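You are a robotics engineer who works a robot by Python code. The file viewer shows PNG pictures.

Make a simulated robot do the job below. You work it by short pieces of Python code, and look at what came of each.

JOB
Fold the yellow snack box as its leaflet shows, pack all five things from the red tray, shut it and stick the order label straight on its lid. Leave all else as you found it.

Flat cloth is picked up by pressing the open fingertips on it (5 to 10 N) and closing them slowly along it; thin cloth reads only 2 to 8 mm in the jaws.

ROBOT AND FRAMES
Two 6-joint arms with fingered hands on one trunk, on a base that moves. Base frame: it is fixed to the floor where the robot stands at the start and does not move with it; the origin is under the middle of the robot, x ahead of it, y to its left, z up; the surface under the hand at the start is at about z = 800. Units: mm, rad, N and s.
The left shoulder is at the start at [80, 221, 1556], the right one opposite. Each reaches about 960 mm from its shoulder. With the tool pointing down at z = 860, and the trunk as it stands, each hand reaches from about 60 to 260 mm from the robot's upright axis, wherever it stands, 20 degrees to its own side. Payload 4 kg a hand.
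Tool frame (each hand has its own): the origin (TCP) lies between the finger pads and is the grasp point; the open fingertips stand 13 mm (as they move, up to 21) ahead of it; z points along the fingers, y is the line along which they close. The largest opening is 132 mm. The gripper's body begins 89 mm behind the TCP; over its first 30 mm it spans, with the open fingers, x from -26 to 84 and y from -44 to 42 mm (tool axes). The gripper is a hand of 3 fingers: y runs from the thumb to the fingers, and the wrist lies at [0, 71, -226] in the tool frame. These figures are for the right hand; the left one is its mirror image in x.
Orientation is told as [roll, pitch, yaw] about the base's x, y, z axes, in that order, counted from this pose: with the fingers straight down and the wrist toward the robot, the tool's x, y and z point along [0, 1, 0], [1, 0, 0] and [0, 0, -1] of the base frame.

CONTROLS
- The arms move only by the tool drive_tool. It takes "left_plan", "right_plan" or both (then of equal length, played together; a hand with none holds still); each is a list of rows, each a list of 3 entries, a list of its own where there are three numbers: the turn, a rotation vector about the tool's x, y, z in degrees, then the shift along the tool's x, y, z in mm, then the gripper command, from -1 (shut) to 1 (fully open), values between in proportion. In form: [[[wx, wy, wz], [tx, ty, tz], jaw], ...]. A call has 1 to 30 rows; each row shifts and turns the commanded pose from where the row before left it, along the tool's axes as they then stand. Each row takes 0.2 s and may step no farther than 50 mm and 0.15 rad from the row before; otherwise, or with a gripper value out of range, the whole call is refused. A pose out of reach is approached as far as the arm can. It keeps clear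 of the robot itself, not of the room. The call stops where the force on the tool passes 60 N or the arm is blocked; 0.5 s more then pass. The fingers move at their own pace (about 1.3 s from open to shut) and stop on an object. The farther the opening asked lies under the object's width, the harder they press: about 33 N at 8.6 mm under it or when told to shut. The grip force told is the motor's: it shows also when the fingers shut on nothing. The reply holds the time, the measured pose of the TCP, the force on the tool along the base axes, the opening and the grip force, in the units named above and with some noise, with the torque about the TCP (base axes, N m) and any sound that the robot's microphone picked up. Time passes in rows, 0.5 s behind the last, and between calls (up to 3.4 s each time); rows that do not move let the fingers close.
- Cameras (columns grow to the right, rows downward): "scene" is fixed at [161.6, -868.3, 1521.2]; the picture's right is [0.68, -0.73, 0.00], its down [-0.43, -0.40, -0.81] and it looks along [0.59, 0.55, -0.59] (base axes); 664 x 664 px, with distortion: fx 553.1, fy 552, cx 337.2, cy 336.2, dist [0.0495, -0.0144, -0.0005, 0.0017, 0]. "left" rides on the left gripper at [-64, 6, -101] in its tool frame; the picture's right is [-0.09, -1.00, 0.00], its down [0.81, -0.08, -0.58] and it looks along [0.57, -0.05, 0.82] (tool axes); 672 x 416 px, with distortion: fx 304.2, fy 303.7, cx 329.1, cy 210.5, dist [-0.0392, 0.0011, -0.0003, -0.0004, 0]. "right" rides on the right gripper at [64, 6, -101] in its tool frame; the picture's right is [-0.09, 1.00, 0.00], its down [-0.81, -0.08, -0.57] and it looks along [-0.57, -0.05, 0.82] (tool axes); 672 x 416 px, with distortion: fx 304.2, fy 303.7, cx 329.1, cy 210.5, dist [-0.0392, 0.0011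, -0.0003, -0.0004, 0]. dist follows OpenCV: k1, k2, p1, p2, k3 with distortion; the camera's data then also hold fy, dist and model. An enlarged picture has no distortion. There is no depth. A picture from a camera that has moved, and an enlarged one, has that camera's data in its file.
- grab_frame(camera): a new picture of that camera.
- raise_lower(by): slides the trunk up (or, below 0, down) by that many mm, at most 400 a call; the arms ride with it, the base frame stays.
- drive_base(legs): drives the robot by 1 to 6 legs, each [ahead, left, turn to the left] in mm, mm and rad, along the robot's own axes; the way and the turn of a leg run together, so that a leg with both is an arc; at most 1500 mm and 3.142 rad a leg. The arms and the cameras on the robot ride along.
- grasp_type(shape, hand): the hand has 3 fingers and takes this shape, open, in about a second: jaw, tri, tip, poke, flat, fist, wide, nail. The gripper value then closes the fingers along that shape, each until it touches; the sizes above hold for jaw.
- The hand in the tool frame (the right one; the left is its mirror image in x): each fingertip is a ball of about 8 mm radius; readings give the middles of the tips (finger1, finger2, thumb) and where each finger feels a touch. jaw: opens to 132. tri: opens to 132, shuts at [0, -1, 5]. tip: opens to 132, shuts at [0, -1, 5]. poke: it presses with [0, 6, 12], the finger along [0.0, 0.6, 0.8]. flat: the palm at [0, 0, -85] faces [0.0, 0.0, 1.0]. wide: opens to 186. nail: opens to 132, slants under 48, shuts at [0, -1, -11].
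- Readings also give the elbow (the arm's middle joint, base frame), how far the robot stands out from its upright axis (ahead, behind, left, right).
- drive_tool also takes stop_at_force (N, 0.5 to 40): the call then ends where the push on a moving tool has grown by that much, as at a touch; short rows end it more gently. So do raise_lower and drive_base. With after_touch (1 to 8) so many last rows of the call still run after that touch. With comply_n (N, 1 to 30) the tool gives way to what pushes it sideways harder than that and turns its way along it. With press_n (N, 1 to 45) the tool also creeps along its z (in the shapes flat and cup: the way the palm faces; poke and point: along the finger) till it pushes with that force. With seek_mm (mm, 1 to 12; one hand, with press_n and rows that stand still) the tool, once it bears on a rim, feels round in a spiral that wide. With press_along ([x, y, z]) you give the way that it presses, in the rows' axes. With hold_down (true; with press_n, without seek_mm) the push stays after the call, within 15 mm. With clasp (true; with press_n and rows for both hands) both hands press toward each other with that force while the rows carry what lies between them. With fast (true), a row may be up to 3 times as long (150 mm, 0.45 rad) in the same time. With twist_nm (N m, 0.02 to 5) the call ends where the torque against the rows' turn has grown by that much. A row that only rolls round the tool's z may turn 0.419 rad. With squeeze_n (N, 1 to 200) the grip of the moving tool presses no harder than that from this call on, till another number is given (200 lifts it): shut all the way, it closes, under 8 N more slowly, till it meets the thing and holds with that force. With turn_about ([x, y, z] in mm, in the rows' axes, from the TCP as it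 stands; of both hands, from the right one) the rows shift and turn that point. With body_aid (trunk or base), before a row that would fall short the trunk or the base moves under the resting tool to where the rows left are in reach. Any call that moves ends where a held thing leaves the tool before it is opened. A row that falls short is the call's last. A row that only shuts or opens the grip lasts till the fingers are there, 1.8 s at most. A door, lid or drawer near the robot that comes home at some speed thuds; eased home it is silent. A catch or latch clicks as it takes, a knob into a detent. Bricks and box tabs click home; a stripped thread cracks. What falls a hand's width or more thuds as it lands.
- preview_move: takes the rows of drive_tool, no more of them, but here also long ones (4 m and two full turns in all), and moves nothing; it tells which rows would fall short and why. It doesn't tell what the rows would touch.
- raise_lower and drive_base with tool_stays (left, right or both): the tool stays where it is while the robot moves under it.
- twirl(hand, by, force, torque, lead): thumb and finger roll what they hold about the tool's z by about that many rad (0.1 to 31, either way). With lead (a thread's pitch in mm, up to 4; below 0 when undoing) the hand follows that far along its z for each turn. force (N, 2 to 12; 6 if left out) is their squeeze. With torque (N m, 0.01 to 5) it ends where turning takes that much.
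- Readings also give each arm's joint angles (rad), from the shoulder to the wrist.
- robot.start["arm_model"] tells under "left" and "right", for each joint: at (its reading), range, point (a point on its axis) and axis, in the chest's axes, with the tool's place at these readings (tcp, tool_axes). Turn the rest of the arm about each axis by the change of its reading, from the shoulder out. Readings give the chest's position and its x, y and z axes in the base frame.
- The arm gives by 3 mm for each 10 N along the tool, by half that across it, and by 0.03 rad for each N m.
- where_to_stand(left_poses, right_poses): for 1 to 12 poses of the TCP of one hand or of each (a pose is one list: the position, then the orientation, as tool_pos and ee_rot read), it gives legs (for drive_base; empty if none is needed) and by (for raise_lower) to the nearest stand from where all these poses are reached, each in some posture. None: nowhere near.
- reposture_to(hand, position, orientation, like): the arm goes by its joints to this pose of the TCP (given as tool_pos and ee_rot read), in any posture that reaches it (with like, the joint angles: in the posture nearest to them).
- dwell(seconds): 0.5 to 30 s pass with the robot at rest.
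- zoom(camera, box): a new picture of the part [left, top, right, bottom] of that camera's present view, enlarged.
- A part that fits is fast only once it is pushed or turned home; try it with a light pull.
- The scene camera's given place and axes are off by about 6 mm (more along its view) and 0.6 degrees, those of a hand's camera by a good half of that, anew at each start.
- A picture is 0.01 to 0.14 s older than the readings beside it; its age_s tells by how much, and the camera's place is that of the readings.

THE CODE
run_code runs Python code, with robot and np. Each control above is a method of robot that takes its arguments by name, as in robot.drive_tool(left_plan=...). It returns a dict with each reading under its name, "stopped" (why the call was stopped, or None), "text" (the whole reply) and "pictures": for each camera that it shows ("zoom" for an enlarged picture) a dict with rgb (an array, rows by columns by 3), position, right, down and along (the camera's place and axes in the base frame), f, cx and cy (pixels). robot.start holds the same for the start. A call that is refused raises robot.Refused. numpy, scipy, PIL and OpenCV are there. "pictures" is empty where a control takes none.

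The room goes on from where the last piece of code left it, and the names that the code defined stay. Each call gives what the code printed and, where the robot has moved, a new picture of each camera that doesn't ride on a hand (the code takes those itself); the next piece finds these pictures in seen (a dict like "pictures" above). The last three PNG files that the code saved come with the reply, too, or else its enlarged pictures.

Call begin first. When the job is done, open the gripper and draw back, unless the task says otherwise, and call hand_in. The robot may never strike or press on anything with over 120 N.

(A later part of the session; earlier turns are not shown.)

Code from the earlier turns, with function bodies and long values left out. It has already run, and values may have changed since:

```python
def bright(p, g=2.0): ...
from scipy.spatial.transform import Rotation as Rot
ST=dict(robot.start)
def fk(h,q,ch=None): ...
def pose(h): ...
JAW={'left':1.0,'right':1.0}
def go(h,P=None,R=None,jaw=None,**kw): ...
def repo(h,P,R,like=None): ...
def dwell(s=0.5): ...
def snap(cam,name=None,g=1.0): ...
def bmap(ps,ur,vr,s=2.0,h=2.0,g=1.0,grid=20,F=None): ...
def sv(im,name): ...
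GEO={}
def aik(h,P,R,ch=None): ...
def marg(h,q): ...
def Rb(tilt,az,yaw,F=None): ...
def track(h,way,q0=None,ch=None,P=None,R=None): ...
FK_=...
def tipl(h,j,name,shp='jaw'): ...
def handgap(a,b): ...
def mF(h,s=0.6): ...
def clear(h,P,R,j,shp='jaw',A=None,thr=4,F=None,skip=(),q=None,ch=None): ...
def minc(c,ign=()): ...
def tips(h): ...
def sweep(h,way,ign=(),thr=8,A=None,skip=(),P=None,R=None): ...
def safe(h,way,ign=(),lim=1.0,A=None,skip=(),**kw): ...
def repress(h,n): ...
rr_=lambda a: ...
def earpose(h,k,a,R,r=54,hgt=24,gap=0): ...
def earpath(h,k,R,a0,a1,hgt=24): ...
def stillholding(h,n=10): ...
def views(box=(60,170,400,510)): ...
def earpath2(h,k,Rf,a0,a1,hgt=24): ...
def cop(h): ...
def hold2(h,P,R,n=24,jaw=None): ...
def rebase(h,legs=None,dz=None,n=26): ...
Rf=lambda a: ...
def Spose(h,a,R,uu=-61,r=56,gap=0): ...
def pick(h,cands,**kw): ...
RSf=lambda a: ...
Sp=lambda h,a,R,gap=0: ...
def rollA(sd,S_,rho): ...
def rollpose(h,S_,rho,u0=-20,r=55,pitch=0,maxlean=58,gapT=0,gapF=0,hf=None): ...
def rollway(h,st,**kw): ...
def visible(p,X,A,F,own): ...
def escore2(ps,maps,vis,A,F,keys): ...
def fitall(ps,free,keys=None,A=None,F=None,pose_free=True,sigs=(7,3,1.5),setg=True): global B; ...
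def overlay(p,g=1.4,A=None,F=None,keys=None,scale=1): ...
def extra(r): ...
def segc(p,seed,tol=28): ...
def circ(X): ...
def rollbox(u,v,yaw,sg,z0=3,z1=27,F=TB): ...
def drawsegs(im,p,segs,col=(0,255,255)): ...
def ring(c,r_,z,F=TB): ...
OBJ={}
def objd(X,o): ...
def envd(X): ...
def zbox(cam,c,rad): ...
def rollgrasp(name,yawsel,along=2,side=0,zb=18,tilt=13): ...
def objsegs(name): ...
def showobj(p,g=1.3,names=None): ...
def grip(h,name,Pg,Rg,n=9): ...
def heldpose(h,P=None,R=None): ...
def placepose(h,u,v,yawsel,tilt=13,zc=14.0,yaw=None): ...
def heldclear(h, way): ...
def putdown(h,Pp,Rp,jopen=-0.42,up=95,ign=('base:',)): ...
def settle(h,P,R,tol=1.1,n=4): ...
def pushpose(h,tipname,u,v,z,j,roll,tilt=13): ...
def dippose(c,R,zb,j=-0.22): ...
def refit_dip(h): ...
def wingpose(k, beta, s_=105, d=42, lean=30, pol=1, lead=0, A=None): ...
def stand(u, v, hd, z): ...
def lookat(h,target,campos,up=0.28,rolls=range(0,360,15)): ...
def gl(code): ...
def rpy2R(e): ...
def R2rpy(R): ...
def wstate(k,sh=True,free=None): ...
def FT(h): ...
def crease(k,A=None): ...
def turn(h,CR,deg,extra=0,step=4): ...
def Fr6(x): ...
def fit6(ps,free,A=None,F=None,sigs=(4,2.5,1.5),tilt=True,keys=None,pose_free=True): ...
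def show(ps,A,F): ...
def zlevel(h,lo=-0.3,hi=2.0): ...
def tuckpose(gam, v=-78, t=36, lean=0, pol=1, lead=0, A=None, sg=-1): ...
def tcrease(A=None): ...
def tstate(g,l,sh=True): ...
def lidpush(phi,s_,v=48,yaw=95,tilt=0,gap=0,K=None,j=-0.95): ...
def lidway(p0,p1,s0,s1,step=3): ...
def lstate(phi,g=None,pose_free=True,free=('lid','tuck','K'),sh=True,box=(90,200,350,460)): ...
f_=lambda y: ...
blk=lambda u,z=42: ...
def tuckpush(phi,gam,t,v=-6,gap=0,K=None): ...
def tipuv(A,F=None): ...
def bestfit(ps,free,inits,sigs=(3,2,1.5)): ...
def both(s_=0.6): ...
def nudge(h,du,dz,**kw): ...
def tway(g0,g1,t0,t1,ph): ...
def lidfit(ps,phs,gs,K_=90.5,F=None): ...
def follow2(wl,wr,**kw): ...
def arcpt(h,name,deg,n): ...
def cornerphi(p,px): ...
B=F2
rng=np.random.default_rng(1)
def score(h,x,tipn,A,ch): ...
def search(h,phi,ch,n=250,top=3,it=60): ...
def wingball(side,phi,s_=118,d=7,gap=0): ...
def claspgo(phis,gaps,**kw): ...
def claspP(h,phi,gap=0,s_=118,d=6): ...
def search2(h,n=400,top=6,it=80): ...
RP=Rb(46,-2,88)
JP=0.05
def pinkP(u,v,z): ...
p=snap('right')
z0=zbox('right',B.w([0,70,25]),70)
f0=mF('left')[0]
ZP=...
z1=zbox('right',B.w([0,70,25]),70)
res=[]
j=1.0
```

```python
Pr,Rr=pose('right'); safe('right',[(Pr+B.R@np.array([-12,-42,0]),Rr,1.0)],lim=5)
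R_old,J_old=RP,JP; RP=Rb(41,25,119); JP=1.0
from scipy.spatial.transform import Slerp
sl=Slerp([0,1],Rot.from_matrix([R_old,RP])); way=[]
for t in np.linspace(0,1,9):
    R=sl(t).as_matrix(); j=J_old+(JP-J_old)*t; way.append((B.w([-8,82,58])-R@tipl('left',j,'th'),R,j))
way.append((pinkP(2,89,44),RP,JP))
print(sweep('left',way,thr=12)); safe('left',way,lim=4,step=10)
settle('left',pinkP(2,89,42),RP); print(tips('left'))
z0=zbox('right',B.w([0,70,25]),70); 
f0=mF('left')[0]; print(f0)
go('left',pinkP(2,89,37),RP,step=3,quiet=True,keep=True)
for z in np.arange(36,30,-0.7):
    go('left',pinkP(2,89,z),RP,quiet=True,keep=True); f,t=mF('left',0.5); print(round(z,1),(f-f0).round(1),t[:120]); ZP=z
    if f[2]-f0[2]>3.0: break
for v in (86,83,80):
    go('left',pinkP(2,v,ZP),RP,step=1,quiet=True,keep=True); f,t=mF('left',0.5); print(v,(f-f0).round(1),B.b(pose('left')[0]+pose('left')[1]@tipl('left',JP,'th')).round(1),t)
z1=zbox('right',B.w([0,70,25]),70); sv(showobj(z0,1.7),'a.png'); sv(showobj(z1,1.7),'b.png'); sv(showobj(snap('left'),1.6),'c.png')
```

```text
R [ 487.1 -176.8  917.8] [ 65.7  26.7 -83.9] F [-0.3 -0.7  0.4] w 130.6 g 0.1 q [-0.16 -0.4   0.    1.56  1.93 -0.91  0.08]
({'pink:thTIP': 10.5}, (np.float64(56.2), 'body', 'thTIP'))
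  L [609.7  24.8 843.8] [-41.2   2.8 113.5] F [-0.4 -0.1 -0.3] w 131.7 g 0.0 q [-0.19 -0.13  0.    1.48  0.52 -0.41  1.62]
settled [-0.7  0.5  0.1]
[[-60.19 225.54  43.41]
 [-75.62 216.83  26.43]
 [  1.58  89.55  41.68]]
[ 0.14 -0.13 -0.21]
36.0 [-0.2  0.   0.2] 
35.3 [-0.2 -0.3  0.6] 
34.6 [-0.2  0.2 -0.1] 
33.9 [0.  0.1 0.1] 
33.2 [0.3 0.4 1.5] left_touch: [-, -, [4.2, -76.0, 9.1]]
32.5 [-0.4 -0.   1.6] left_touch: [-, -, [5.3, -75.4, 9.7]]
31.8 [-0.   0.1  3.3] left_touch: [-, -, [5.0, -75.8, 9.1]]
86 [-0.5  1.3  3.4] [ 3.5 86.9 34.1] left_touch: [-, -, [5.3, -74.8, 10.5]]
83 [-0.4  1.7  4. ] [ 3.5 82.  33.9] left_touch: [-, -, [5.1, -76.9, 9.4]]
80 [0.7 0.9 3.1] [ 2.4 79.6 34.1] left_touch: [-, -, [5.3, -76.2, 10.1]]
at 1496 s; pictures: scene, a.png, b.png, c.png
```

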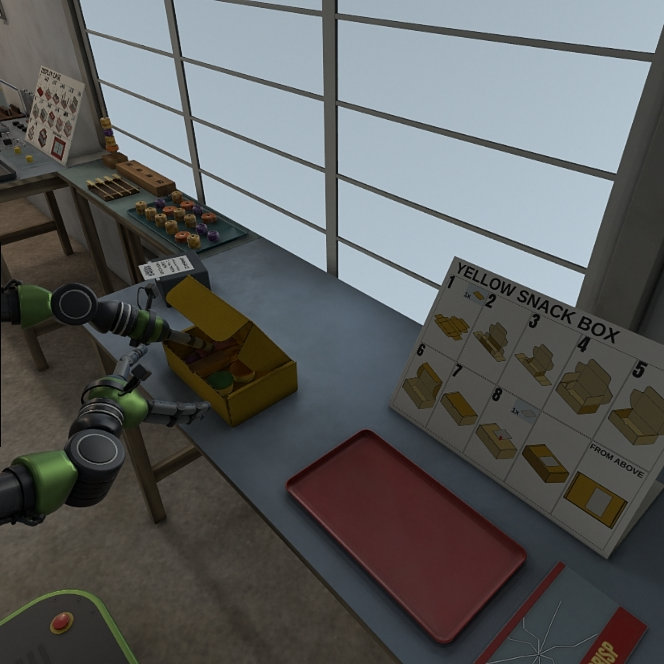

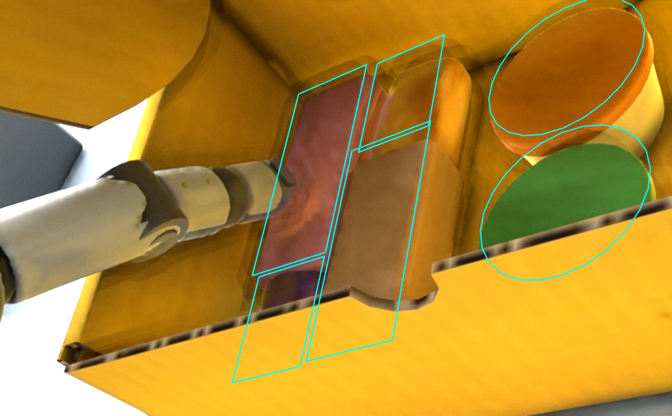

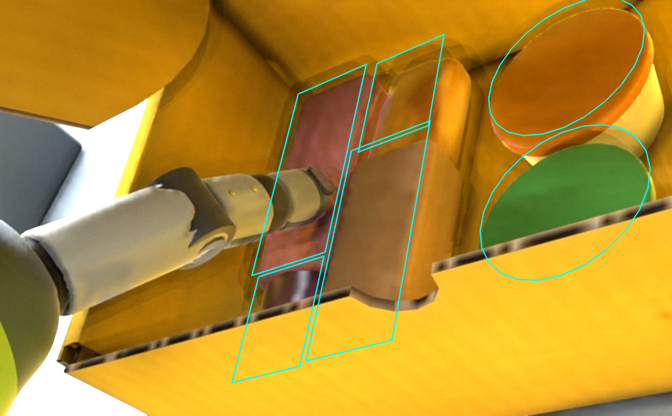

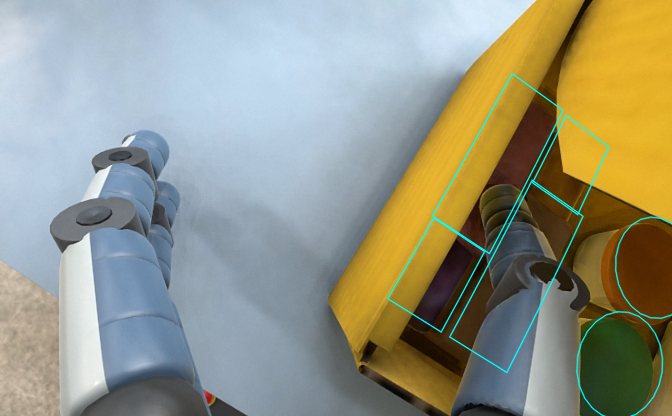

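```python
go('left',pinkP(-4,84,52),RP,step=4,quiet=True)
def nailc(h,j,name):
    ks,Ff,Tt=FK_['jaw']; M=np.array(Tt if name=='th' else Ff,float); c=np.array([[np.interp(j,ks,M[:,a,b]) for b in range(2)] for a in range(3)])
    a=c[2]-c[1]; a/=np.linalg.norm(a); b=np.array([-a[1],a[0]]) if name=='th' else np.array([a[1],-a[0]]); o=7.7*a+8.3*b
    return np.array([[4.3,*o],[-4.3,*o]])
print(nailc('left',1,'th'),nailc('left',0.05,'th'))
res=[]
for i in range(1500):
    tl,az,yw=rng.uniform(0,32),rng.uniform(-20,120),rng.uniform(110,200); R=Rb(tl,az,yw); j=rng.uniform(0.7,1)
    nc=(B.R.T@R@nailc('left',j,'th').T).T; ns=max((nc@np.array([0,-0.5,-0.87])).max(),(nc@np.array([0,0,-1])).max(),(nc@np.array([0,1,0])).max())
    if ns>7.6: continue
    cl=[];wl=[]
    for u,v,z in ((-35,100,29),(-35,85,29)):
        P=B.w([u,v,z])-R@tipl('left',j,'th'); c=clear('left',P,R,j,thr=25)
        cl.append(minc({k:x for k,x in c.items() if not (k.split(':')[0] in ('IL','TL','SL','eFL','pink','brown') and k.split(':')[1].startswith('th'))}))
        wl.append(minc({k:x for k,x in c.items() if k.split(':')[0] in ('IL','TL') and k.split(':')[1] in ('thp','thm')}))
    s=aik('left',P,R)
    if not s: continue
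    q=max(s,key=lambda q:marg('left',q))
    res.append((min(min(cl)[0],8)+min(min(wl)[0],6),min(cl),min(wl),round(tl),round(az),round(yw),round(j,2),round(ns,1),[ (round(marg('left',q),2),round(q[5],2)) for q in s]))
res.sort(key=lambda r:-r[0])
for r in res[:14]: print(r)
z1=zbox('right',B.w([-20,85,25]),45); sv(bright(z1,2.0),'b.png'); z2=zbox('left',B.w([-30,85,25]),55); sv(bright(z2,2.2),'c.png')
```

```text
[[  4.3  -10.06   5.2 ]
 [ -4.3  -10.06   5.2 ]] [[ 4.3 -4.7 10.3]
 [-4.3 -4.7 10.3]]
(14, (10.1, 'tuck:body'), (6.9, 'IL:thm'), 14, 67, 188, 0.72, np.float64(6.8), [(np.float64(0.5), np.float64(0.96)), (np.float64(0.79), np.float64(-0.96))])
(14, (10.8, 'tuck:body'), (6.5, 'IL:thm'), 12, 72, 182, 0.88, np.float64(6.7), [(np.float64(0.38), np.float64(0.92)), (np.float64(0.59), np.float64(-0.92))])
(14, (11.5, 'F:thp'), (11.7, 'IL:thm'), 27, 84, 174, 0.97, np.float64(7.1), [(np.float64(0.52), np.float64(1.04)), (np.float64(0.47), np.float64(-1.04))])
(14, (12.3, 'F:thp'), (11.4, 'IL:thm'), 25, 76, 184, 0.79, np.float64(7.1), [(np.float64(0.67), np.float64(1.05)), (np.float64(0.78), np.float64(-1.05))])
(14, (8.1, 'F:thp'), (6.3, 'IL:thm'), 14, 51, 185, 0.97, np.float64(5.8), [(np.float64(0.51), np.float64(0.87)), (np.float64(0.78), np.float64(-0.87))])
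(14, (10.0, 'F:thp'), (9.4, 'IL:thm'), 24, 58, 173, 0.7, np.float64(7.3), [(np.float64(0.62), np.float64(0.81)), (np.float64(0.63), np.float64(-0.81))])
(14, (10.6, 'F:thp'), (8.3, 'IL:thm'), 17, 63, 191, 0.89, np.float64(7.3), [(np.float64(0.61), np.float64(1.01)), (np.float64(0.93), np.float64(-1.01))])
(14, (11.5, 'F:thp'), (7.4, 'IL:thm'), 16, 61, 182, 0.86, np.float64(6.2), [(np.float64(0.51), np.float64(0.89)), (np.float64(0.71), np.float64(-0.89))])
(14, (10.0, 'F:thp'), (7.9, 'IL:thm'), 19, 70, 171, 0.96, np.float64(7.1), [(np.float64(0.4), np.float64(0.86)), (np.float64(0.42), np.float64(-0.86))])
(14, (11.2, 'F:thp'), (6.6, 'IL:thm'), 17, 65, 170, 0.93, np.float64(7.4), [(np.float64(0.31), np.float64(0.8)), (np.float64(0.34), np.float64(-0.8))])
(14, (10.4, 'F:thp'), (7.4, 'IL:thm'), 18, 71, 173, 0.99, np.float64(6.9), [(np.float64(0.38), np.float64(0.87)), (np.float64(0.44), np.float64(-0.87))])
(14, (10.9, 'F:thp'), (7.5, 'IL:thm'), 15, 64, 185, 0.91, np.float64(6.2), [(np.float64(0.52), np.float64(0.93)), (np.float64(0.76), np.float64(-0.93))])
(14, (14.7, 'F:thp'), (8.5, 'IL:thm'), 19, 67, 175, 0.74, np.float64(7.6), [(np.float64(0.47), np.float64(0.87)), (np.float64(0.53), np.float64(-0.87))])
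(14, (9.1, 'F:thp'), (8.9, 'IL:thm'), 21, 59, 182, 0.79, np.float64(6.3), [(np.float64(0.66), np.float64(0.91)), (np.float64(0.81), np.float64(-0.91))])
at 1498 s; pictures: scene, b.png, c.png
```

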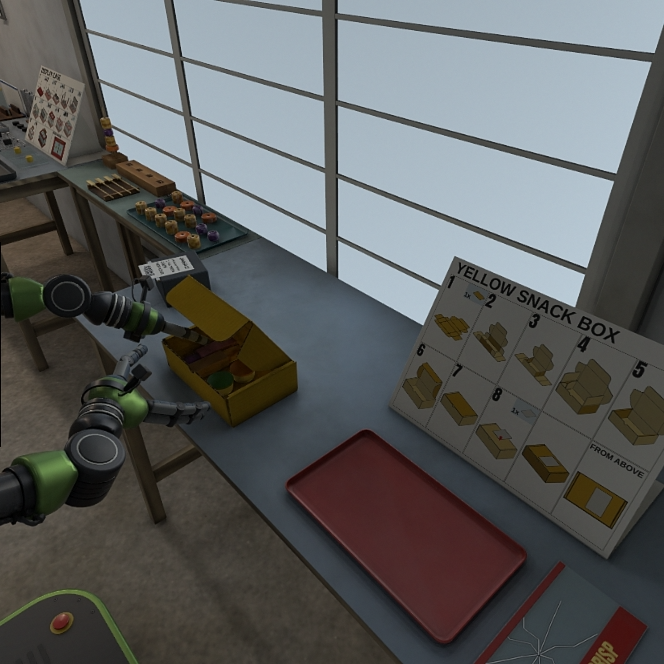

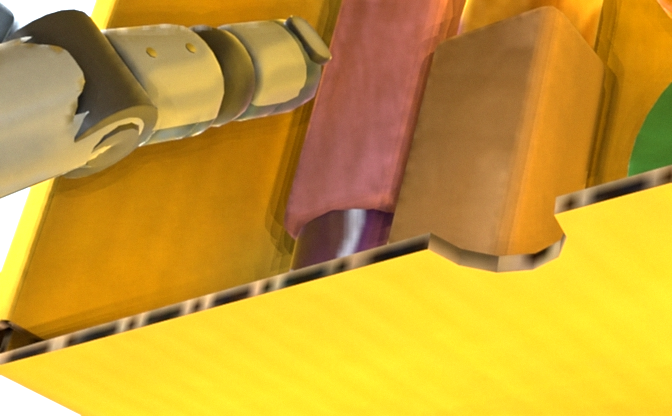

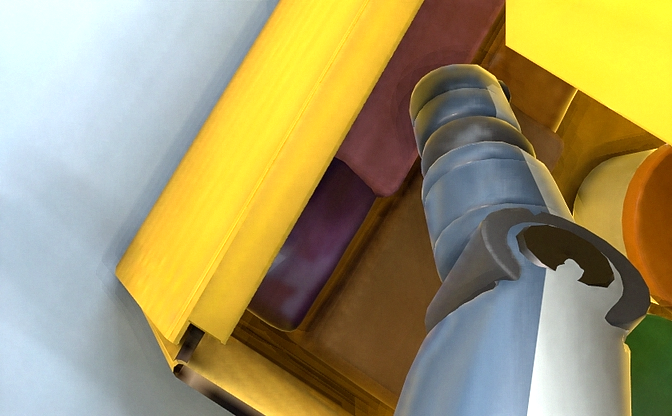

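```python
R_old,J_old=RP,JP; RN=Rb(20,62,180); JN=0.9
PN=B.w([-35,85,29])-RN@tipl('left',JN,'th')
c=lookat('right',B.w([-15,70,25]),B.w([-150,-150,215])); print(len(c))
c=[w for w in c if handgap((PN,RN,JN,'jaw'),(w[0][0],w[0][1],1.0,'jaw'))[0]>35]; print(len(c))
pick('right',c[:6],lim=6)
sl=Slerp([0,1],Rot.from_matrix([R_old,RN])); way=[(pinkP(-35,82,80),RP,JP),(pinkP(-65,82,112),RP,JP)]
RP,JP=RN,JN
for t in np.linspace(0,1,7)[1:]:
    R=sl(t).as_matrix(); way.append((B.w([-65-10*t,82,112])-R@tipl('left',JN,'th'),R,JN))
way+=[(pinkP(-45,84,85),RP,JP),(pinkP(-36,87,45),RP,JP)]
print(sweep('left',way,thr=12),track('left',way)[:2]); safe('left',way,lim=4,step=20)
settle('left',pinkP(-36,87,40),RP); print(tips('left'))
p=snap('right'); sv(showobj(dict(p,rgb=overlay(p,1.0)),1.2),'a.png')
z1=zbox('right',B.w([-20,80,25]),70); sv(showobj(z1,1.7),'b.png'); sv(showobj(snap('left'),1.6),'c.png')
```

```text
7
1
Traceback (most recent call last):
  File "code246", line 5, in <module>
    pick('right',c[:6],lim=6)
    ~~~~^^^^^^^^^^^^^^^^^^^^^
  File "code90", line 9, in pick
    raise RuntimeError('\n'.join(errs))
RuntimeError: not safe: {'tuck:f1TIP': -8.0, 'tuck:f1d': -5.2, 'tuck:f2d': -8.0, 'tuck:f2TIP': -8.0, 'tuck:f2m': 1.9} (np.float64(59.8), 'body', 'thTIP') ok
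at 1498 s; pictures: scene
```

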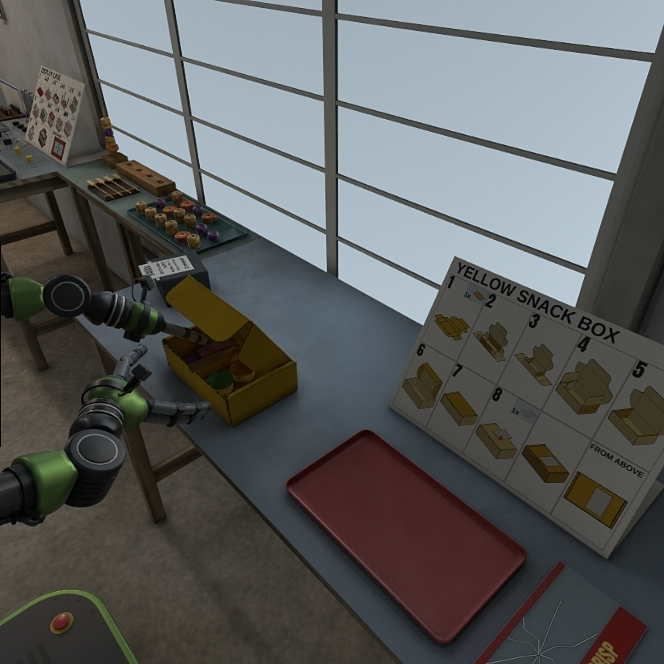

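```python
Pr,Rr=pose('right')
pick('right',[[(Pr+B.R@np.array(d),Rr,1.0)] for d in ((-70,-100,0),(-50,-110,0),(-40,-120,10))],lim=6)
print(handgap((PN,RN,JN,'jaw'),(*pose('right'),1.0,'jaw')))
sl=Slerp([0,1],Rot.from_matrix([R_old,RN])); way=[(pinkP(-35,82,80),RP,JP),(pinkP(-65,82,112),RP,JP)]
RP,JP=RN,JN
for t in np.linspace(0,1,7)[1:]:
    R=sl(t).as_matrix(); way.append((B.w([-65-10*t,82,112])-R@tipl('left',JN,'th'),R,JN))
way+=[(pinkP(-45,84,85),RP,JP),(pinkP(-36,87,45),RP,JP)]
print(sweep('left',way,thr=12),track('left',way)[:2]); safe('left',way,lim=4,step=20)
settle('left',pinkP(-36,87,40),RP); print(tips('left'))
z=zbox('scene',B.w([-20,60,40]),110); sv(showobj(z,1.7),'a.png')
z1=zbox('right',B.w([-20,80,25]),90); sv(showobj(z1,1.7),'b.png'); sv(showobj(snap('left'),1.6),'c.png')
```

```text
Traceback (most recent call last):
  File "code247", line 2, in <module>
    pick('right',[[(Pr+B.R@np.array(d),Rr,1.0)] for d in ((-70,-100,0),(-50,-110,0),(-40,-120,10))],lim=6)
    ~~~~^^^^^^^^^^^^^^^^^^^^^^^^^^^^^^^^^^^^^^^^^^^^^^^^^^^^^^^^^^^^^^^^^^^^^^^^^^^^^^^^^^^^^^^^^^^^^^^^^^
  File "code90", line 9, in pick
    raise RuntimeError('\n'.join(errs))
RuntimeError: not safe: {} (np.float64(68.3), 'body', 'thTIP') right hand would fall short: row 3 (row 3: the arm would meet the robot's body; short by 40.0 mm and 0.0 rad; the last pose is in reach with the trunk moved by 50.0 mm; with body_ai
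not safe: {} (np.float64(68.4), 'body', 'thTIP') right hand would fall short: row 2, 3 (row 2: the arm would meet the robot's body; short by 4.0 mm and 0.0 rad; the last pose is in reach with the trunk moved by 50.0 mm; with body_
not safe: {} (np.float64(68.9), 'body', 'thTIP') right hand would fall short: row 2, 3 (row 2: the arm would meet the robot's body; short by 7.0 mm and 0.0 rad; the last pose is in reach with the trunk moved by 50.0 mm; with body_
at 1498 s; pictures: scene
```

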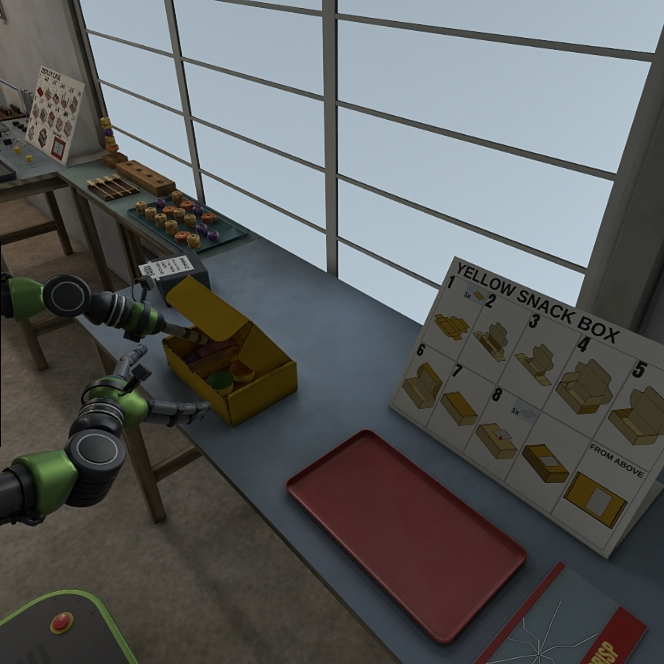

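```python
Pr,Rr=pose('right')
pick('right',[[(B.w([-165,-110,125]),Rb(55,10,-92),0.2),(B.w(d),Rb(40,0,-100),0.2)] for d in ((-185,-170,110),(-170,-160,130),(-170,-130,140))],lim=6)
print(handgap((PN,RN,JN,'jaw'),(*pose('right'),JAW['right'],'jaw')))
sl=Slerp([0,1],Rot.from_matrix([R_old,RN])); way=[(pinkP(-35,82,80),RP,JP),(pinkP(-65,82,112),RP,JP)]
RP,JP=RN,JN
for t in np.linspace(0,1,7)[1:]:
    R=sl(t).as_matrix(); way.append((B.w([-65-10*t,82,112])-R@tipl('left',JN,'th'),R,JN))
way+=[(pinkP(-45,84,85),RP,JP),(pinkP(-36,87,45),RP,JP)]
print(sweep('left',way,thr=12),track('left',way)[:2]); safe('left',way,lim=4,step=20)
settle('left',pinkP(-36,87,40),RP); print(tips('left'))
z=zbox('scene',B.w([-20,60,40]),110); sv(showobj(z,1.7),'a.png')
sv(showobj(snap('left'),1.6),'c.png')
```

```text
R [ 434.7 -287.5  911. ] [  39.6    6.4 -102.4] F [-0.3 -0.1  0.1] w 79.0 g 0.0 q [ 0.07 -0.55  0.    1.98  1.   -0.93  0.99]
(np.float64(81.9), 'wrist', 'thm')
({}, (np.float64(91.7), 'wrist', 'thm')) (np.float64(-0.13316216196200603), np.float64(3.0877463861093295))
Traceback (most recent call last):
  File "code248", line 9, in <module>
    print(sweep('left',way,thr=12),track('left',way)[:2]); safe('left',way,lim=4,step=20)
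                                                           ~~~~^^^^^^^^^^^^^^^^^^^^^^^^^^
  File "code56", line 28, in safe
    if (w and min(w.values())<lim) or hg[0]<8 or pv!='ok': raise RuntimeError('not safe: %s %s %s'%(w,hg,pv))
                                                           ^^^^^^^^^^^^^^^^^^^^^^^^^^^^^^^^^^^^^^^^^^^^^^^^^^
RuntimeError: not safe: {} (np.float64(91.7), 'wrist', 'thm') left hand would fall short: row 5, 6, 7, 8, 9, 10 (row 5: joint 6 at its end (1 is at the shoulder); short by 10.0 mm and 0.122 rad; another posture of the arm reaches the last pose; with body_aid the robot looks for a place from which the rows are in reach)
left fingertips at the last pose, as now bent (base frame): [[464.0, -17.0, 825.0], [463.0, -39.0, 817.0], [610.0, -43.0, 846.0]]
at 1500 s; pictures: scene
```

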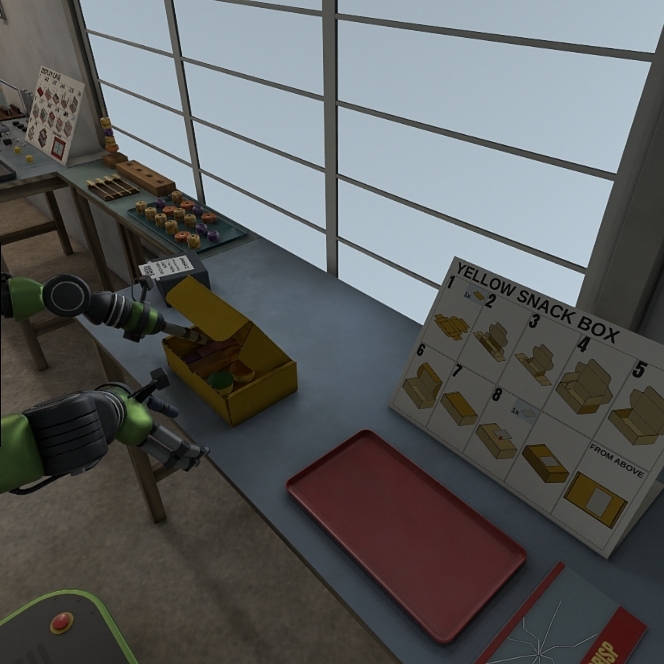

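```python
print(GEO['left']['rng'].round(2)); print(np.round(ST['left_joint angles'],2))
for w in way: print([q.round(2) for q in aik('left',w[0],w[1])])
```

```text
[[-1.87  1.87]
 [-1.15  2.16]
 [ 0.    0.  ]
 [ 0.03  2.57]
 [-2.86  2.86]
 [-2.01  2.01]
 [-3.    3.  ]]
[-0.22 -0.14  0.    1.52  0.44 -0.43  1.71]
[array([-0.24, -0.23,  0.  ,  1.67, -2.8 ,  0.49, -1.31]), array([-0.24, -0.23,  0.  ,  1.67,  0.34, -0.49,  1.83])]
[array([-0.27, -0.32,  0.  ,  1.84, -2.88,  0.55, -1.21]), array([-0.27, -0.32,  0.  ,  1.84,  0.26, -0.55,  1.93])]
[array([-0.37, -0.31,  0.  ,  1.84,  3.05,  0.53, -0.7 ]), array([-0.37, -0.31,  0.  ,  1.84, -0.1 , -0.53,  2.44])]
[array([-0.46, -0.3 ,  0.  ,  1.83,  2.74,  0.6 , -0.25]), array([-0.46, -0.3 ,  0.  ,  1.83, -0.4 , -0.6 ,  2.9 ])]
[array([-0.53, -0.27,  0.  ,  1.82,  2.55,  0.71,  0.1 ]), array([-0.53, -0.27,  0.  ,  1.82, -0.59, -0.71, -3.05])]
[array([-0.58, -0.23,  0.  ,  1.8 ,  2.44,  0.85,  0.35]), array([-0.58, -0.23,  0.  ,  1.8 , -0.7 , -0.85, -2.8 ])]
[array([-0.62, -0.18,  0.  ,  1.78,  2.39,  0.98,  0.54]), array([-0.62, -0.18,  0.  ,  1.78, -0.75, -0.98, -2.6 ])]
[array([-0.64, -0.13,  0.  ,  1.75,  2.37,  1.12,  0.7 ]), array([-0.64, -0.13,  0.  ,  1.75, -0.77, -1.12, -2.44])]
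[array([-0.59, -0.06,  0.  ,  1.61,  2.36,  1.02,  0.72]), array([-0.59, -0.06,  0.  ,  1.61, -0.78, -1.02, -2.42])]
[array([-0.57, -0.02,  0.  ,  1.45,  2.31,  0.92,  0.81]), array([-0.57, -0.02,  0.  ,  1.45, -0.83, -0.92, -2.34])]
at 1500 s; pictures: none, as the robot has not moved
```

```python
Pa=B.w([-110,100,200])-R_old@tipl('left',1.0,'th'); Pb=B.w([-100,130,200])-RN@tipl('left',JN,'th')
qa=min(aik('left',Pa,R_old),key=lambda q:q[5]); qb=max(aik('left',Pb,RN),key=lambda q:q[5]); print(qa.round(2),qb.round(2))
for t in np.linspace(0,1,9):
    q=qa+(qb-qa)*t; o=fk('left',q); print(B.b(o[0]).round(0),minc(clear('left',o[0],o[1],1.0,thr=80,q=q)),handgap((o[0],o[1],1.0,'jaw'),(*pose('right'),JAW['right'],'jaw'))[0])
```

```text
[-0.25 -0.47  0.    2.2   0.23 -0.77  1.98] [-0.56 -0.24  0.    2.11  2.47  1.25  0.46]
[-148.  165.  199.] (47.4, 'tuck:thTIP') 216.2
[-107.  112.  252.] (99, '') 205.7
[-80.  91. 309.] (99, '') 209.3
[-63.  99. 350.] (99, '') 229.1
[-55. 125. 362.] (99, '') 237.1
[-58. 151. 340.] (99, '') 227.6
[-76. 163. 293.] (99, '') 218.2
[-114.  155.  238.] (99, '') 209.2
[-171.  131.  192.] (49.3, 'tuck:thTIP') 187.8
at 1500 s; pictures: none, as the robot has not moved
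```

```python
f_=lambda u,v,z:(B.w([u,v,z])-R_old@tipl('left',1.0,'th'),R_old,1.0)
safe('left',[f_(-35,82,80),f_(-70,82,115),f_(-110,100,155),(Pa,R_old,1.0)],lim=4,step=25)
repo('left',Pb,RN,like=qb)
way=[(pinkP(-95,100,140),RP,JP),(pinkP(-70,84,110),RP,JP),(pinkP(-45,84,85),RP,JP),(pinkP(-36,87,45),RP,JP)]
print(sweep('left',way,thr=12),track('left',way)[:2]); safe('left',way,lim=4,step=20)
settle('left',pinkP(-36,87,40),RP); print(tips('left'))
z=zbox('scene',B.w([-20,60,40]),110); sv(showobj(z,1.7),'a.png')
p=snap('left'); sv(showobj(dict(p,rgb=overlay(p,1.0)),1.3),'c.png')
```

```text
L [ 499.6   42.5 1000.7] [-40.9   2.6 113.6] F [ 0.5 -0.1  0.1] w 130.9 g 0.0 q [-0.25 -0.48  0.    2.21  0.22 -0.76  1.98]
  L [474.   12.2 992.2] [-17.8   9.1 174.2] F [-0.1  0.5 -0.3] w 130.9 g 0.0 q [-0.57 -0.25  0.    2.13  2.47  1.25  0.46]
({}, (np.float64(91.4), 'wrist', 'thm')) (np.float64(0.4054644745226317), np.float64(0.06858348353261956))
  L [536.  -36.6 838.9] [-17.7   9.3 174.2] F [ 0.1 -0.4 -0.4] w 125.3 g 0.0 q [-0.57 -0.04  0.    1.47  2.31  0.93  0.8 ]
settled [ 0.1  1.  -0.1]
[[-177.26  102.75   19.21]
 [-174.26   80.81   11.89]
 [ -35.67   88.1    40.01]]
at 1510 s; pictures: scene, a.png, c.png
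```

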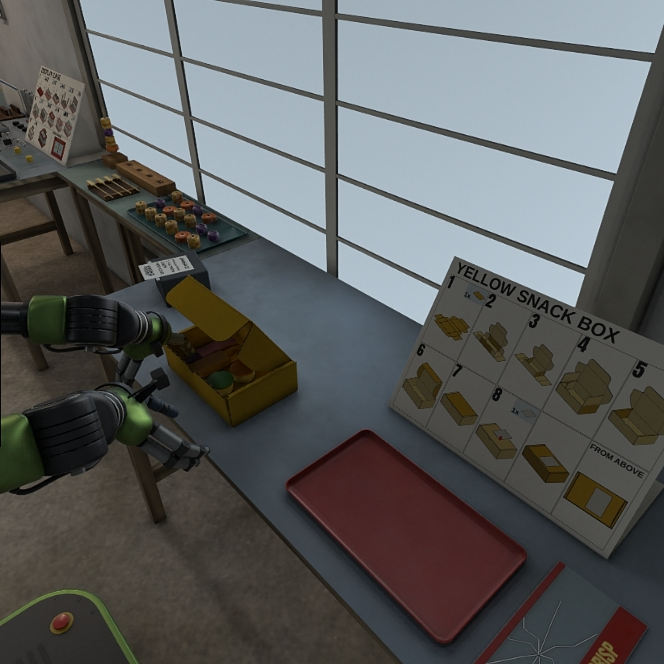

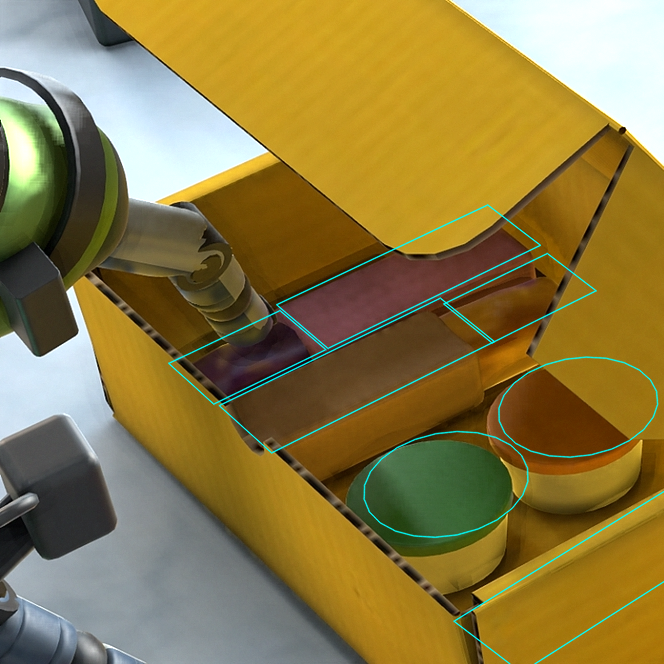

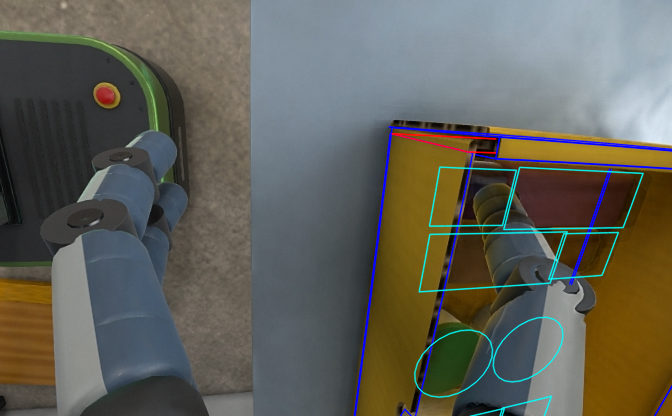

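```python
def thb():
    P,R=pose('left'); return B.b(P+R@tipl('left',JP,'th')).round(1)
def tnormal(t):
    import re
    m=re.findall(r'\[(-?[\d.]+), (-?[\d.]+), (-?[\d.]+)\]',t)
    if not m: return None
    return (B.R.T@pose('left')[1]@(np.array(m[-1],float)-tipl('left',JP,'th'))).round(1)
f0=mF('left')[0]
def probe(u,v,z0,z1,thr=1.0,st=0.8):
    go('left',pinkP(u,v,z0+2),RP,step=4,quiet=True,keep=True)
    for z in np.arange(z0,z1,-st):
        go('left',pinkP(u,v,z),RP,quiet=True,keep=True); f,t=mF('left',0.5); f=f-f0
        if t or np.linalg.norm(f)>thr: print(round(z,1),f.round(1),thb(),tnormal(t))
        if f[2]>thr: break
    return z
probe(-36,87,35,26)
go('left',pinkP(-36,87,38),RP,quiet=True,keep=True)
for v in (94,97,98.5,99.5,100.5):
    go('left',pinkP(-36,v,37),RP,step=3,quiet=True,keep=True); f,t=mF('left',0.5); print('v',v,(f-f0).round(1),thb(),tnormal(t)); VW=v
    if t or (f-f0)[1]<-0.6: break
```

```text
33.4 [-0.3  0.4  0.8] [-38.4  85.6  32. ] [ 1.2 -1.5 -8. ]
32.6 [-0.2 -0.1  1.7] [-38.5  85.9  32.1] [ 1.  -1.8 -7.4]
v 94 [-0.1  0.2 -0.2] [-34.7  93.   36.5] None
v 97 [-0.4  0.3  0.2] [-35.6  95.6  34.7] None
v 98.5 [-0.3  0.4  0. ] [-34.8  96.4  36.4] None
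v 99.5 [-0.8  0.1  0.2] [-36.   97.5  35.9] None
v 100.5 [-0.7 -0.3  0.2] [-36.3  99.4  35.8] [ 0.5  7.8 -0.5]
at 1522 s; pictures: scene
```

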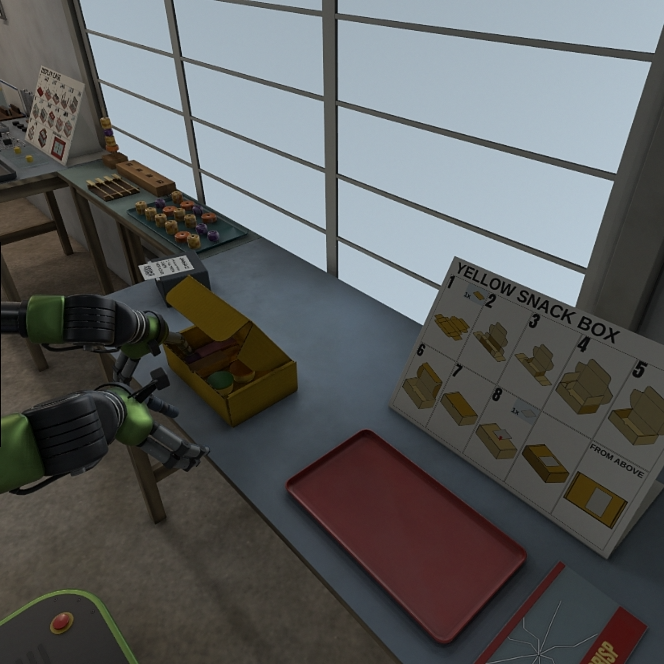

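```python
zs=probe(-36,100.2,33,20,thr=1.2)
z=zbox('scene',B.w([-20,60,40]),90); sv(showobj(z,1.8),'a.png')
```

```text
32.2 [-0.4 -0.4  0. ] [-35.6 100.1  32.1] [ 1.8  8.6 -1. ]
31.4 [ 0.1 -0.3 -0. ] [-36.9  99.8  28.6] [ 1.8  2.3 -5.6]
30.6 [-0.5  0.4  1.4] [-35.   98.7  29.6] [ 0.3 -1.6 -7.7]
at 1528 s; pictures: scene, a.png
```

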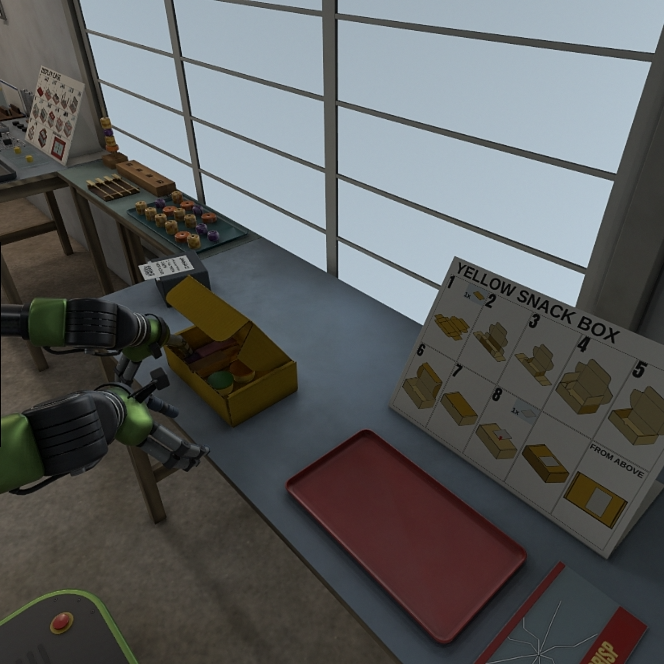

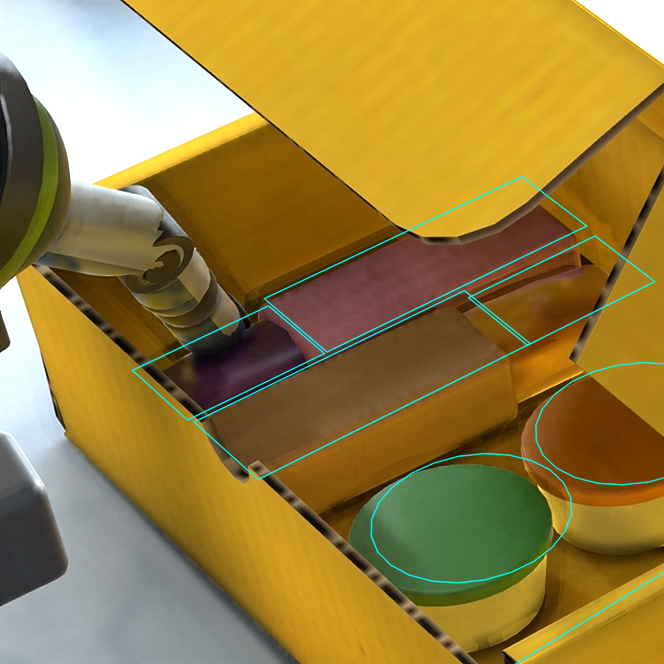

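```python
zs=30.2
go('left',pinkP(-36,100,zs),RP,quiet=True,keep=True)
for v in (98,96,94,92):
    go('left',pinkP(-36,v,zs),RP,step=1,quiet=True,keep=True); f,t=mF('left',0.5); print(v,(f-f0).round(1),thb(),tnormal(t))
    if (f-f0)[2]>8: break
z=zbox('scene',B.w([-20,60,40]),90); sv(showobj(z,1.8),'a.png')
```

```text
98 [-0.3  1.6  1.1] [-35.7  96.8  28.5] [ 0.7 -2.5 -7.4]
96 [-0.7  0.8  0.7] [-35.9  96.1  29.9] [ 0.7 -2.5 -7.6]
94 [-0.7  1.5  1.8] [-36.4  93.5  29.4] [ 1.6 -2.9 -7.8]
92 [-0.3  1.1  1.8] [-35.4  92.1  28.8] [ 2.2 -3.3 -7. ]
at 1534 s; pictures: scene, a.png
```

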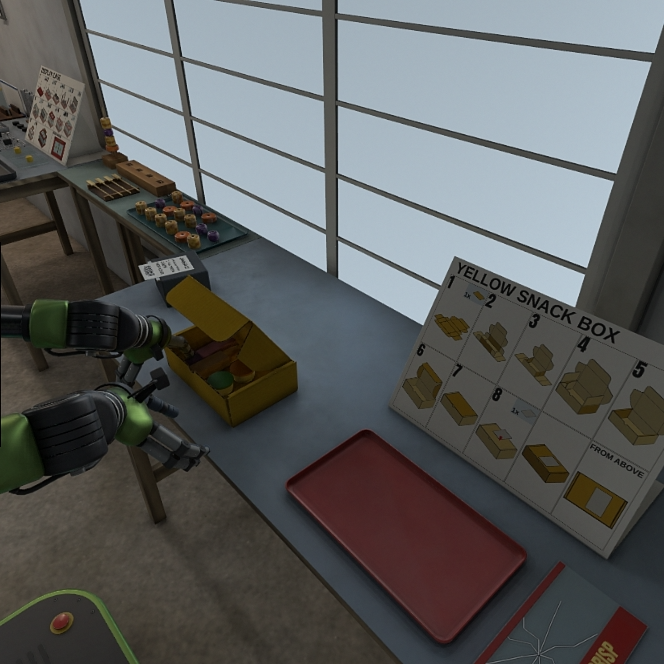

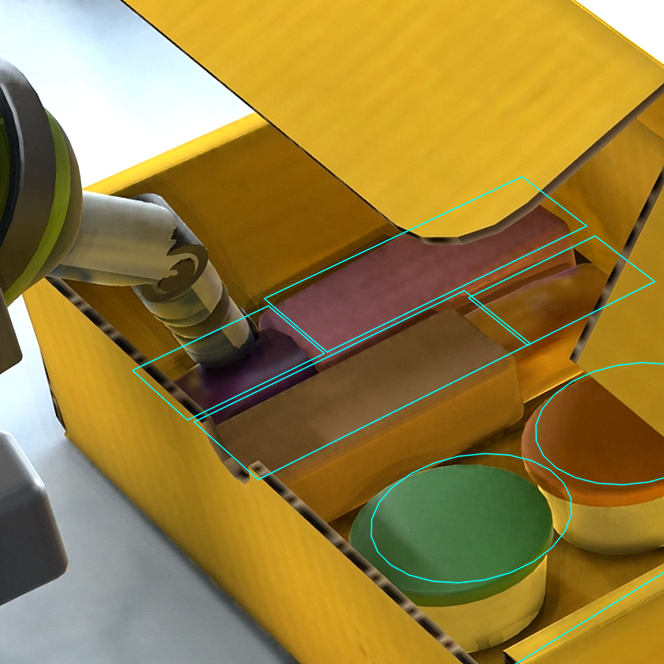

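```python
for v,zz in ((93,29.2),(90.5,29.2),(88,29.2)):
    go('left',pinkP(-34,v,zz),RP,step=1,quiet=True,keep=True); f,t=mF('left',0.5); print(v,(f-f0).round(1),thb(),tnormal(t))
    if (f-f0)[2]>8: break
go('left',pinkP(-35,91,33),RP,step=2,quiet=True,keep=True)
safe('left',[(pinkP(-38,88,50),RP,JP),(pinkP(-48,84,90),RP,JP),(pinkP(-70,55,110),RP,JP)],lim=-1,step=15,ign=('pink',))
dwell(0.6)
z=zbox('scene',B.w([-20,60,40]),90); sv(showobj(z,1.8),'a.png')
p=snap('left'); sv(showobj(dict(p,rgb=overlay(p,1.0)),1.3),'b.png')
z2=zbox('left',B.w([0,80,25]),85); sv(bmap([z2],(-80,80),(20,125),s=4,h=25.5,g=1.8),'c.png')
```

```text
93 [-1.4  0.4  2.3] [-33.4  92.3  28.4] [ 1.6 -2.5 -7.2]
90.5 [-0.6  1.3  1.9] [-33.6  90.7  30.4] [ 2.7 -2.7 -6.7]
88 [-0.3  1.9  2. ] [-34.3  89.   30.3] [ 3.3 -3.1 -6.6]
  L [499.  -66.4 900.4] [-18.3   9.3 174.1] F [-0.1 -0.3  0.5] w 125.8 g 0.1 q [-0.71 -0.08  0.    1.7   2.33  1.16  0.76]
at 1543 s; pictures: scene, a.png, b.png, c.png
```

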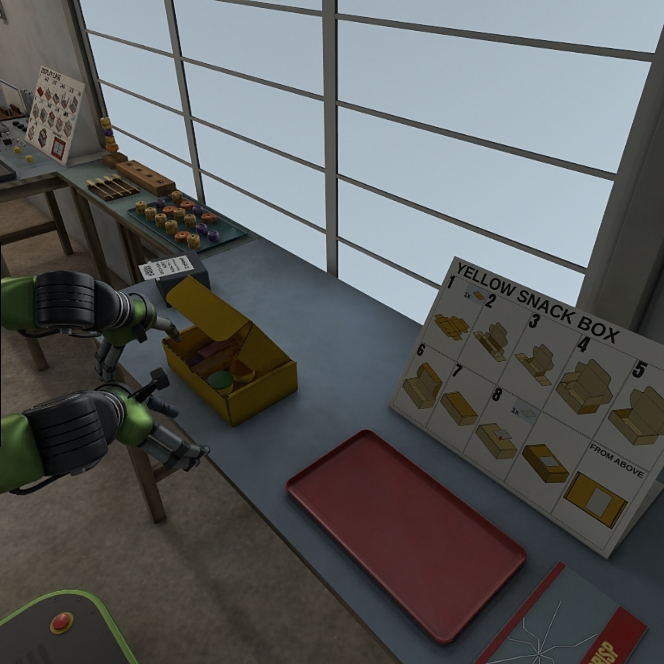

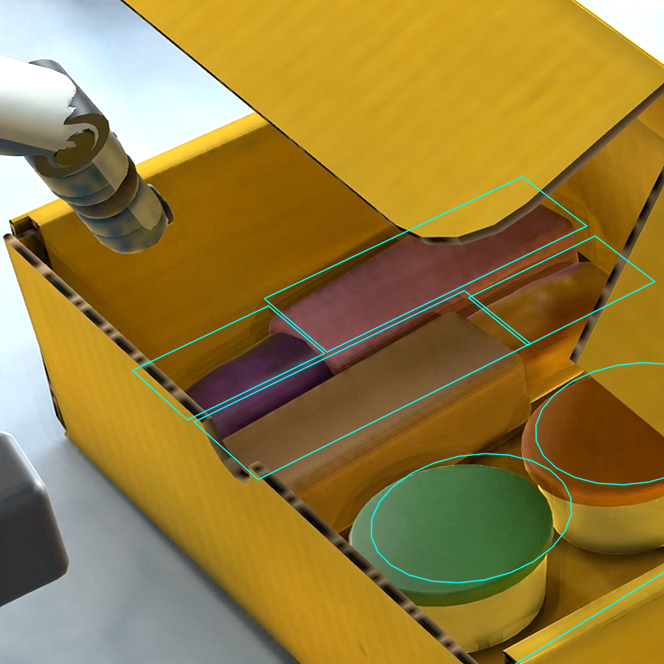

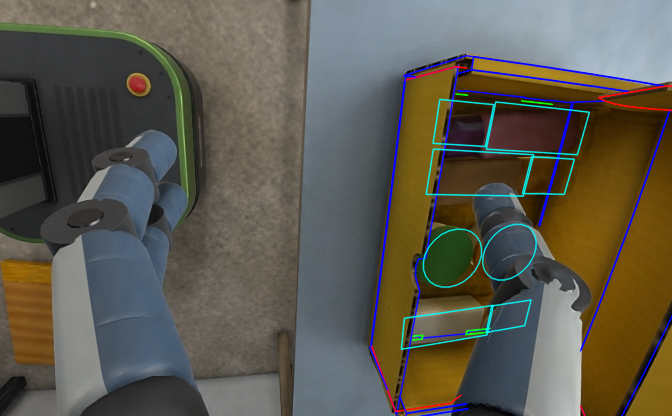

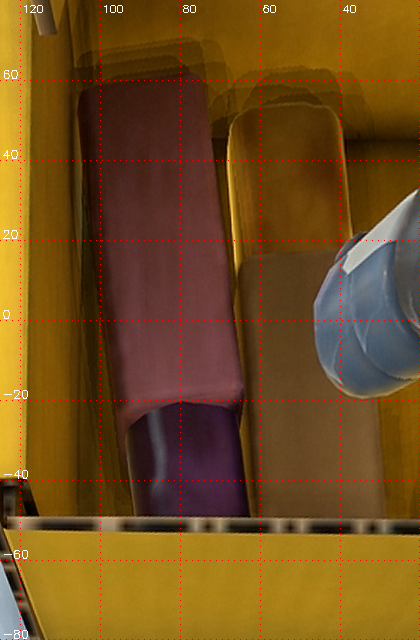

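```python
OBJ['pink']=('roll',B.w([-1,82.5,14]),B.yaw+7); OBJ['brown']=('roll',B.w([-5,48,14]),B.yaw+185)
res=[]
for i in range(2500):
    tl,az,yw=rng.uniform(8,42),rng.uniform(30,110),rng.uniform(160,215); R=Rb(tl,az,yw); j=rng.uniform(0.3,1)
    nc=(B.R.T@R@nailc('left',j,'th').T).T; ns=max((nc@np.array([0,-0.4,-0.92])).max(),(nc@np.array([0,-0.15,-0.99])).max(),(nc@np.array([0,1,0])).max())
    if ns>7.7: continue
    cl=[];wl=[]
    for u,v,z in ((-2,99.5,31),(-2,92,31)):
        P=B.w([u,v,z])-R@tipl('left',j,'th'); c=clear('left',P,R,j,thr=25)
        cl.append(minc({k:x for k,x in c.items() if not (k.split(':')[0] in ('IL','TL','SL','eFL','pink','brown') and k.split(':')[1].startswith('th'))}))
        wl.append(minc({k:x for k,x in c.items() if k.split(':')[0] in ('IL','TL') and k.split(':')[1] in ('thp','thm')}))
    s=aik('left',P,R)
    if not s: continue
    q=max(s,key=lambda q:q[5])
    if marg('left',q)<0.15: continue
    res.append((min(min(cl)[0],8)+min(min(wl)[0],5),min(cl),min(wl),round(tl),round(az),round(yw),round(j,2),round(ns,1),round(marg('left',q),2)))
res.sort(key=lambda r:-r[0])
for r in res[:12]: print(r)
```

```text
(8.1, (3.1, 'table:f2TIP'), (14.9, 'IL:thm'), 39, 68, 166, 0.82, np.float64(7.2), np.float64(0.8))
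(7.9, (2.9, 'tuck:cam'), (16.1, 'IL:thm'), 39, 77, 174, 0.76, np.float64(7.5), np.float64(0.79))
(7.8, (2.8, 'tuck:body'), (14.8, 'IL:thm'), 35, 78, 176, 0.81, np.float64(7.1), np.float64(0.73))
(6.5, (1.5, 'table:f2TIP'), (16.4, 'IL:thm'), 41, 75, 174, 0.8, np.float64(6.9), np.float64(0.77))
(5.9, (0.9, 'tuck:cam'), (16.3, 'IL:thm'), 40, 84, 174, 0.99, np.float64(6.8), np.float64(0.73))
(5.9, (0.9, 'table:f2TIP'), (9.8, 'IL:thm'), 26, 59, 165, 0.84, np.float64(7.6), np.float64(0.48))
(5.8, (0.8, 'table:f2TIP'), (9.6, 'IL:thm'), 28, 59, 163, 0.95, np.float64(7.2), np.float64(0.5))
(5.7, (0.7, 'table:f2TIP'), (14.5, 'IL:thm'), 33, 76, 179, 0.66, np.float64(7.6), np.float64(0.76))
(5.5, (0.5, 'tuck:body'), (13.1, 'IL:thm'), 31, 76, 174, 0.91, np.float64(6.8), np.float64(0.65))
(5.2, (0.2, 'table:f2TIP'), (5.3, 'IL:thm'), 17, 47, 165, 1.0, np.float64(6.7), np.float64(0.2))
(5.2, (0.2, 'tuck:cam'), (17.1, 'IL:thm'), 41, 85, 179, 0.82, np.float64(7.2), np.float64(0.67))
(4.8, (-0.2, 'table:f2TIP'), (15.5, 'IL:thm'), 39, 69, 170, 0.68, np.float64(7.6), np.float64(0.83))
at 1543 s; pictures: none, as the robot has not moved
```

```python
R_old=RP; RP=Rb(36,76,173); JP=0.82
way=[(pinkP(-60,75,95),RP,JP),(pinkP(-30,85,60),RP,JP),(pinkP(-5,92,42),RP,JP)]
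print(sweep('left',way,thr=12),track('left',way)[:2]); print(clear('left',pinkP(-5,99,31),RP,JP,thr=10))
safe('left',way,lim=-2,step=15)
settle('left',pinkP(-5,94,39),RP); print(tips('left'))
f0=mF('left')[0]
for v in (97,98.5,99.5,100.5,101.5):
    go('left',pinkP(-5,v,37.5),RP,step=3,quiet=True,keep=True); f,t=mF('left',0.5); print('v',v,(f-f0).round(1),thb(),tnormal(t)); VW=v
    if t or (f-f0)[1]<-0.8: break
zs=probe(-5,VW-0.2,35.5,26,thr=1.0,st=0.7)
z=zbox('scene',B.w([-20,60,40]),90); sv(showobj(z,1.8),'a.png')
p=snap('left'); sv(showobj(dict(p,rgb=overlay(p,1.0)),1.3),'b.png')
```

```text
({'tuck:body': -2.3, 'pink:thd': 10.9, 'pink:thTIP': 8.5, 'tuck:cam': 7.4, 'tuck:flange': 11.2, 'IL:thTIP': 10.3}, (np.float64(51.7), 'wrist', 'thm')) (np.float64(0.5485129939773974), np.float64(0.07002746223918965))
{'table:f2d': 8.2, 'table:f2TIP': 5.4, 'pink:thd': 0.1, 'pink:thTIP': -1.7, 'tuck:body': 6.7, 'tuck:cam': 8.7, 'eFL:thd': 8.1, 'eFL:thTIP': 6.6, 'eKL:thTIP': 9.0, 'SL:thTIP': 9.0, 'IL:thd': 4.7, 'IL:thTIP': 3.0}
Traceback (most recent call last):
  File "code257", line 4, in <module>
    safe('left',way,lim=-2,step=15)
    ~~~~^^^^^^^^^^^^^^^^^^^^^^^^^^^
  File "code56", line 28, in safe
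    if (w and min(w.values())<lim) or hg[0]<8 or pv!='ok': raise RuntimeError('not safe: %s %s %s'%(w,hg,pv))
                                                           ^^^^^^^^^^^^^^^^^^^^^^^^^^^^^^^^^^^^^^^^^^^^^^^^^^
RuntimeError: not safe: {'tuck:body': -2.3, 'tuck:cam': 7.4} (np.float64(51.7), 'wrist', 'thm') ok
at 1543 s; pictures: scene
```

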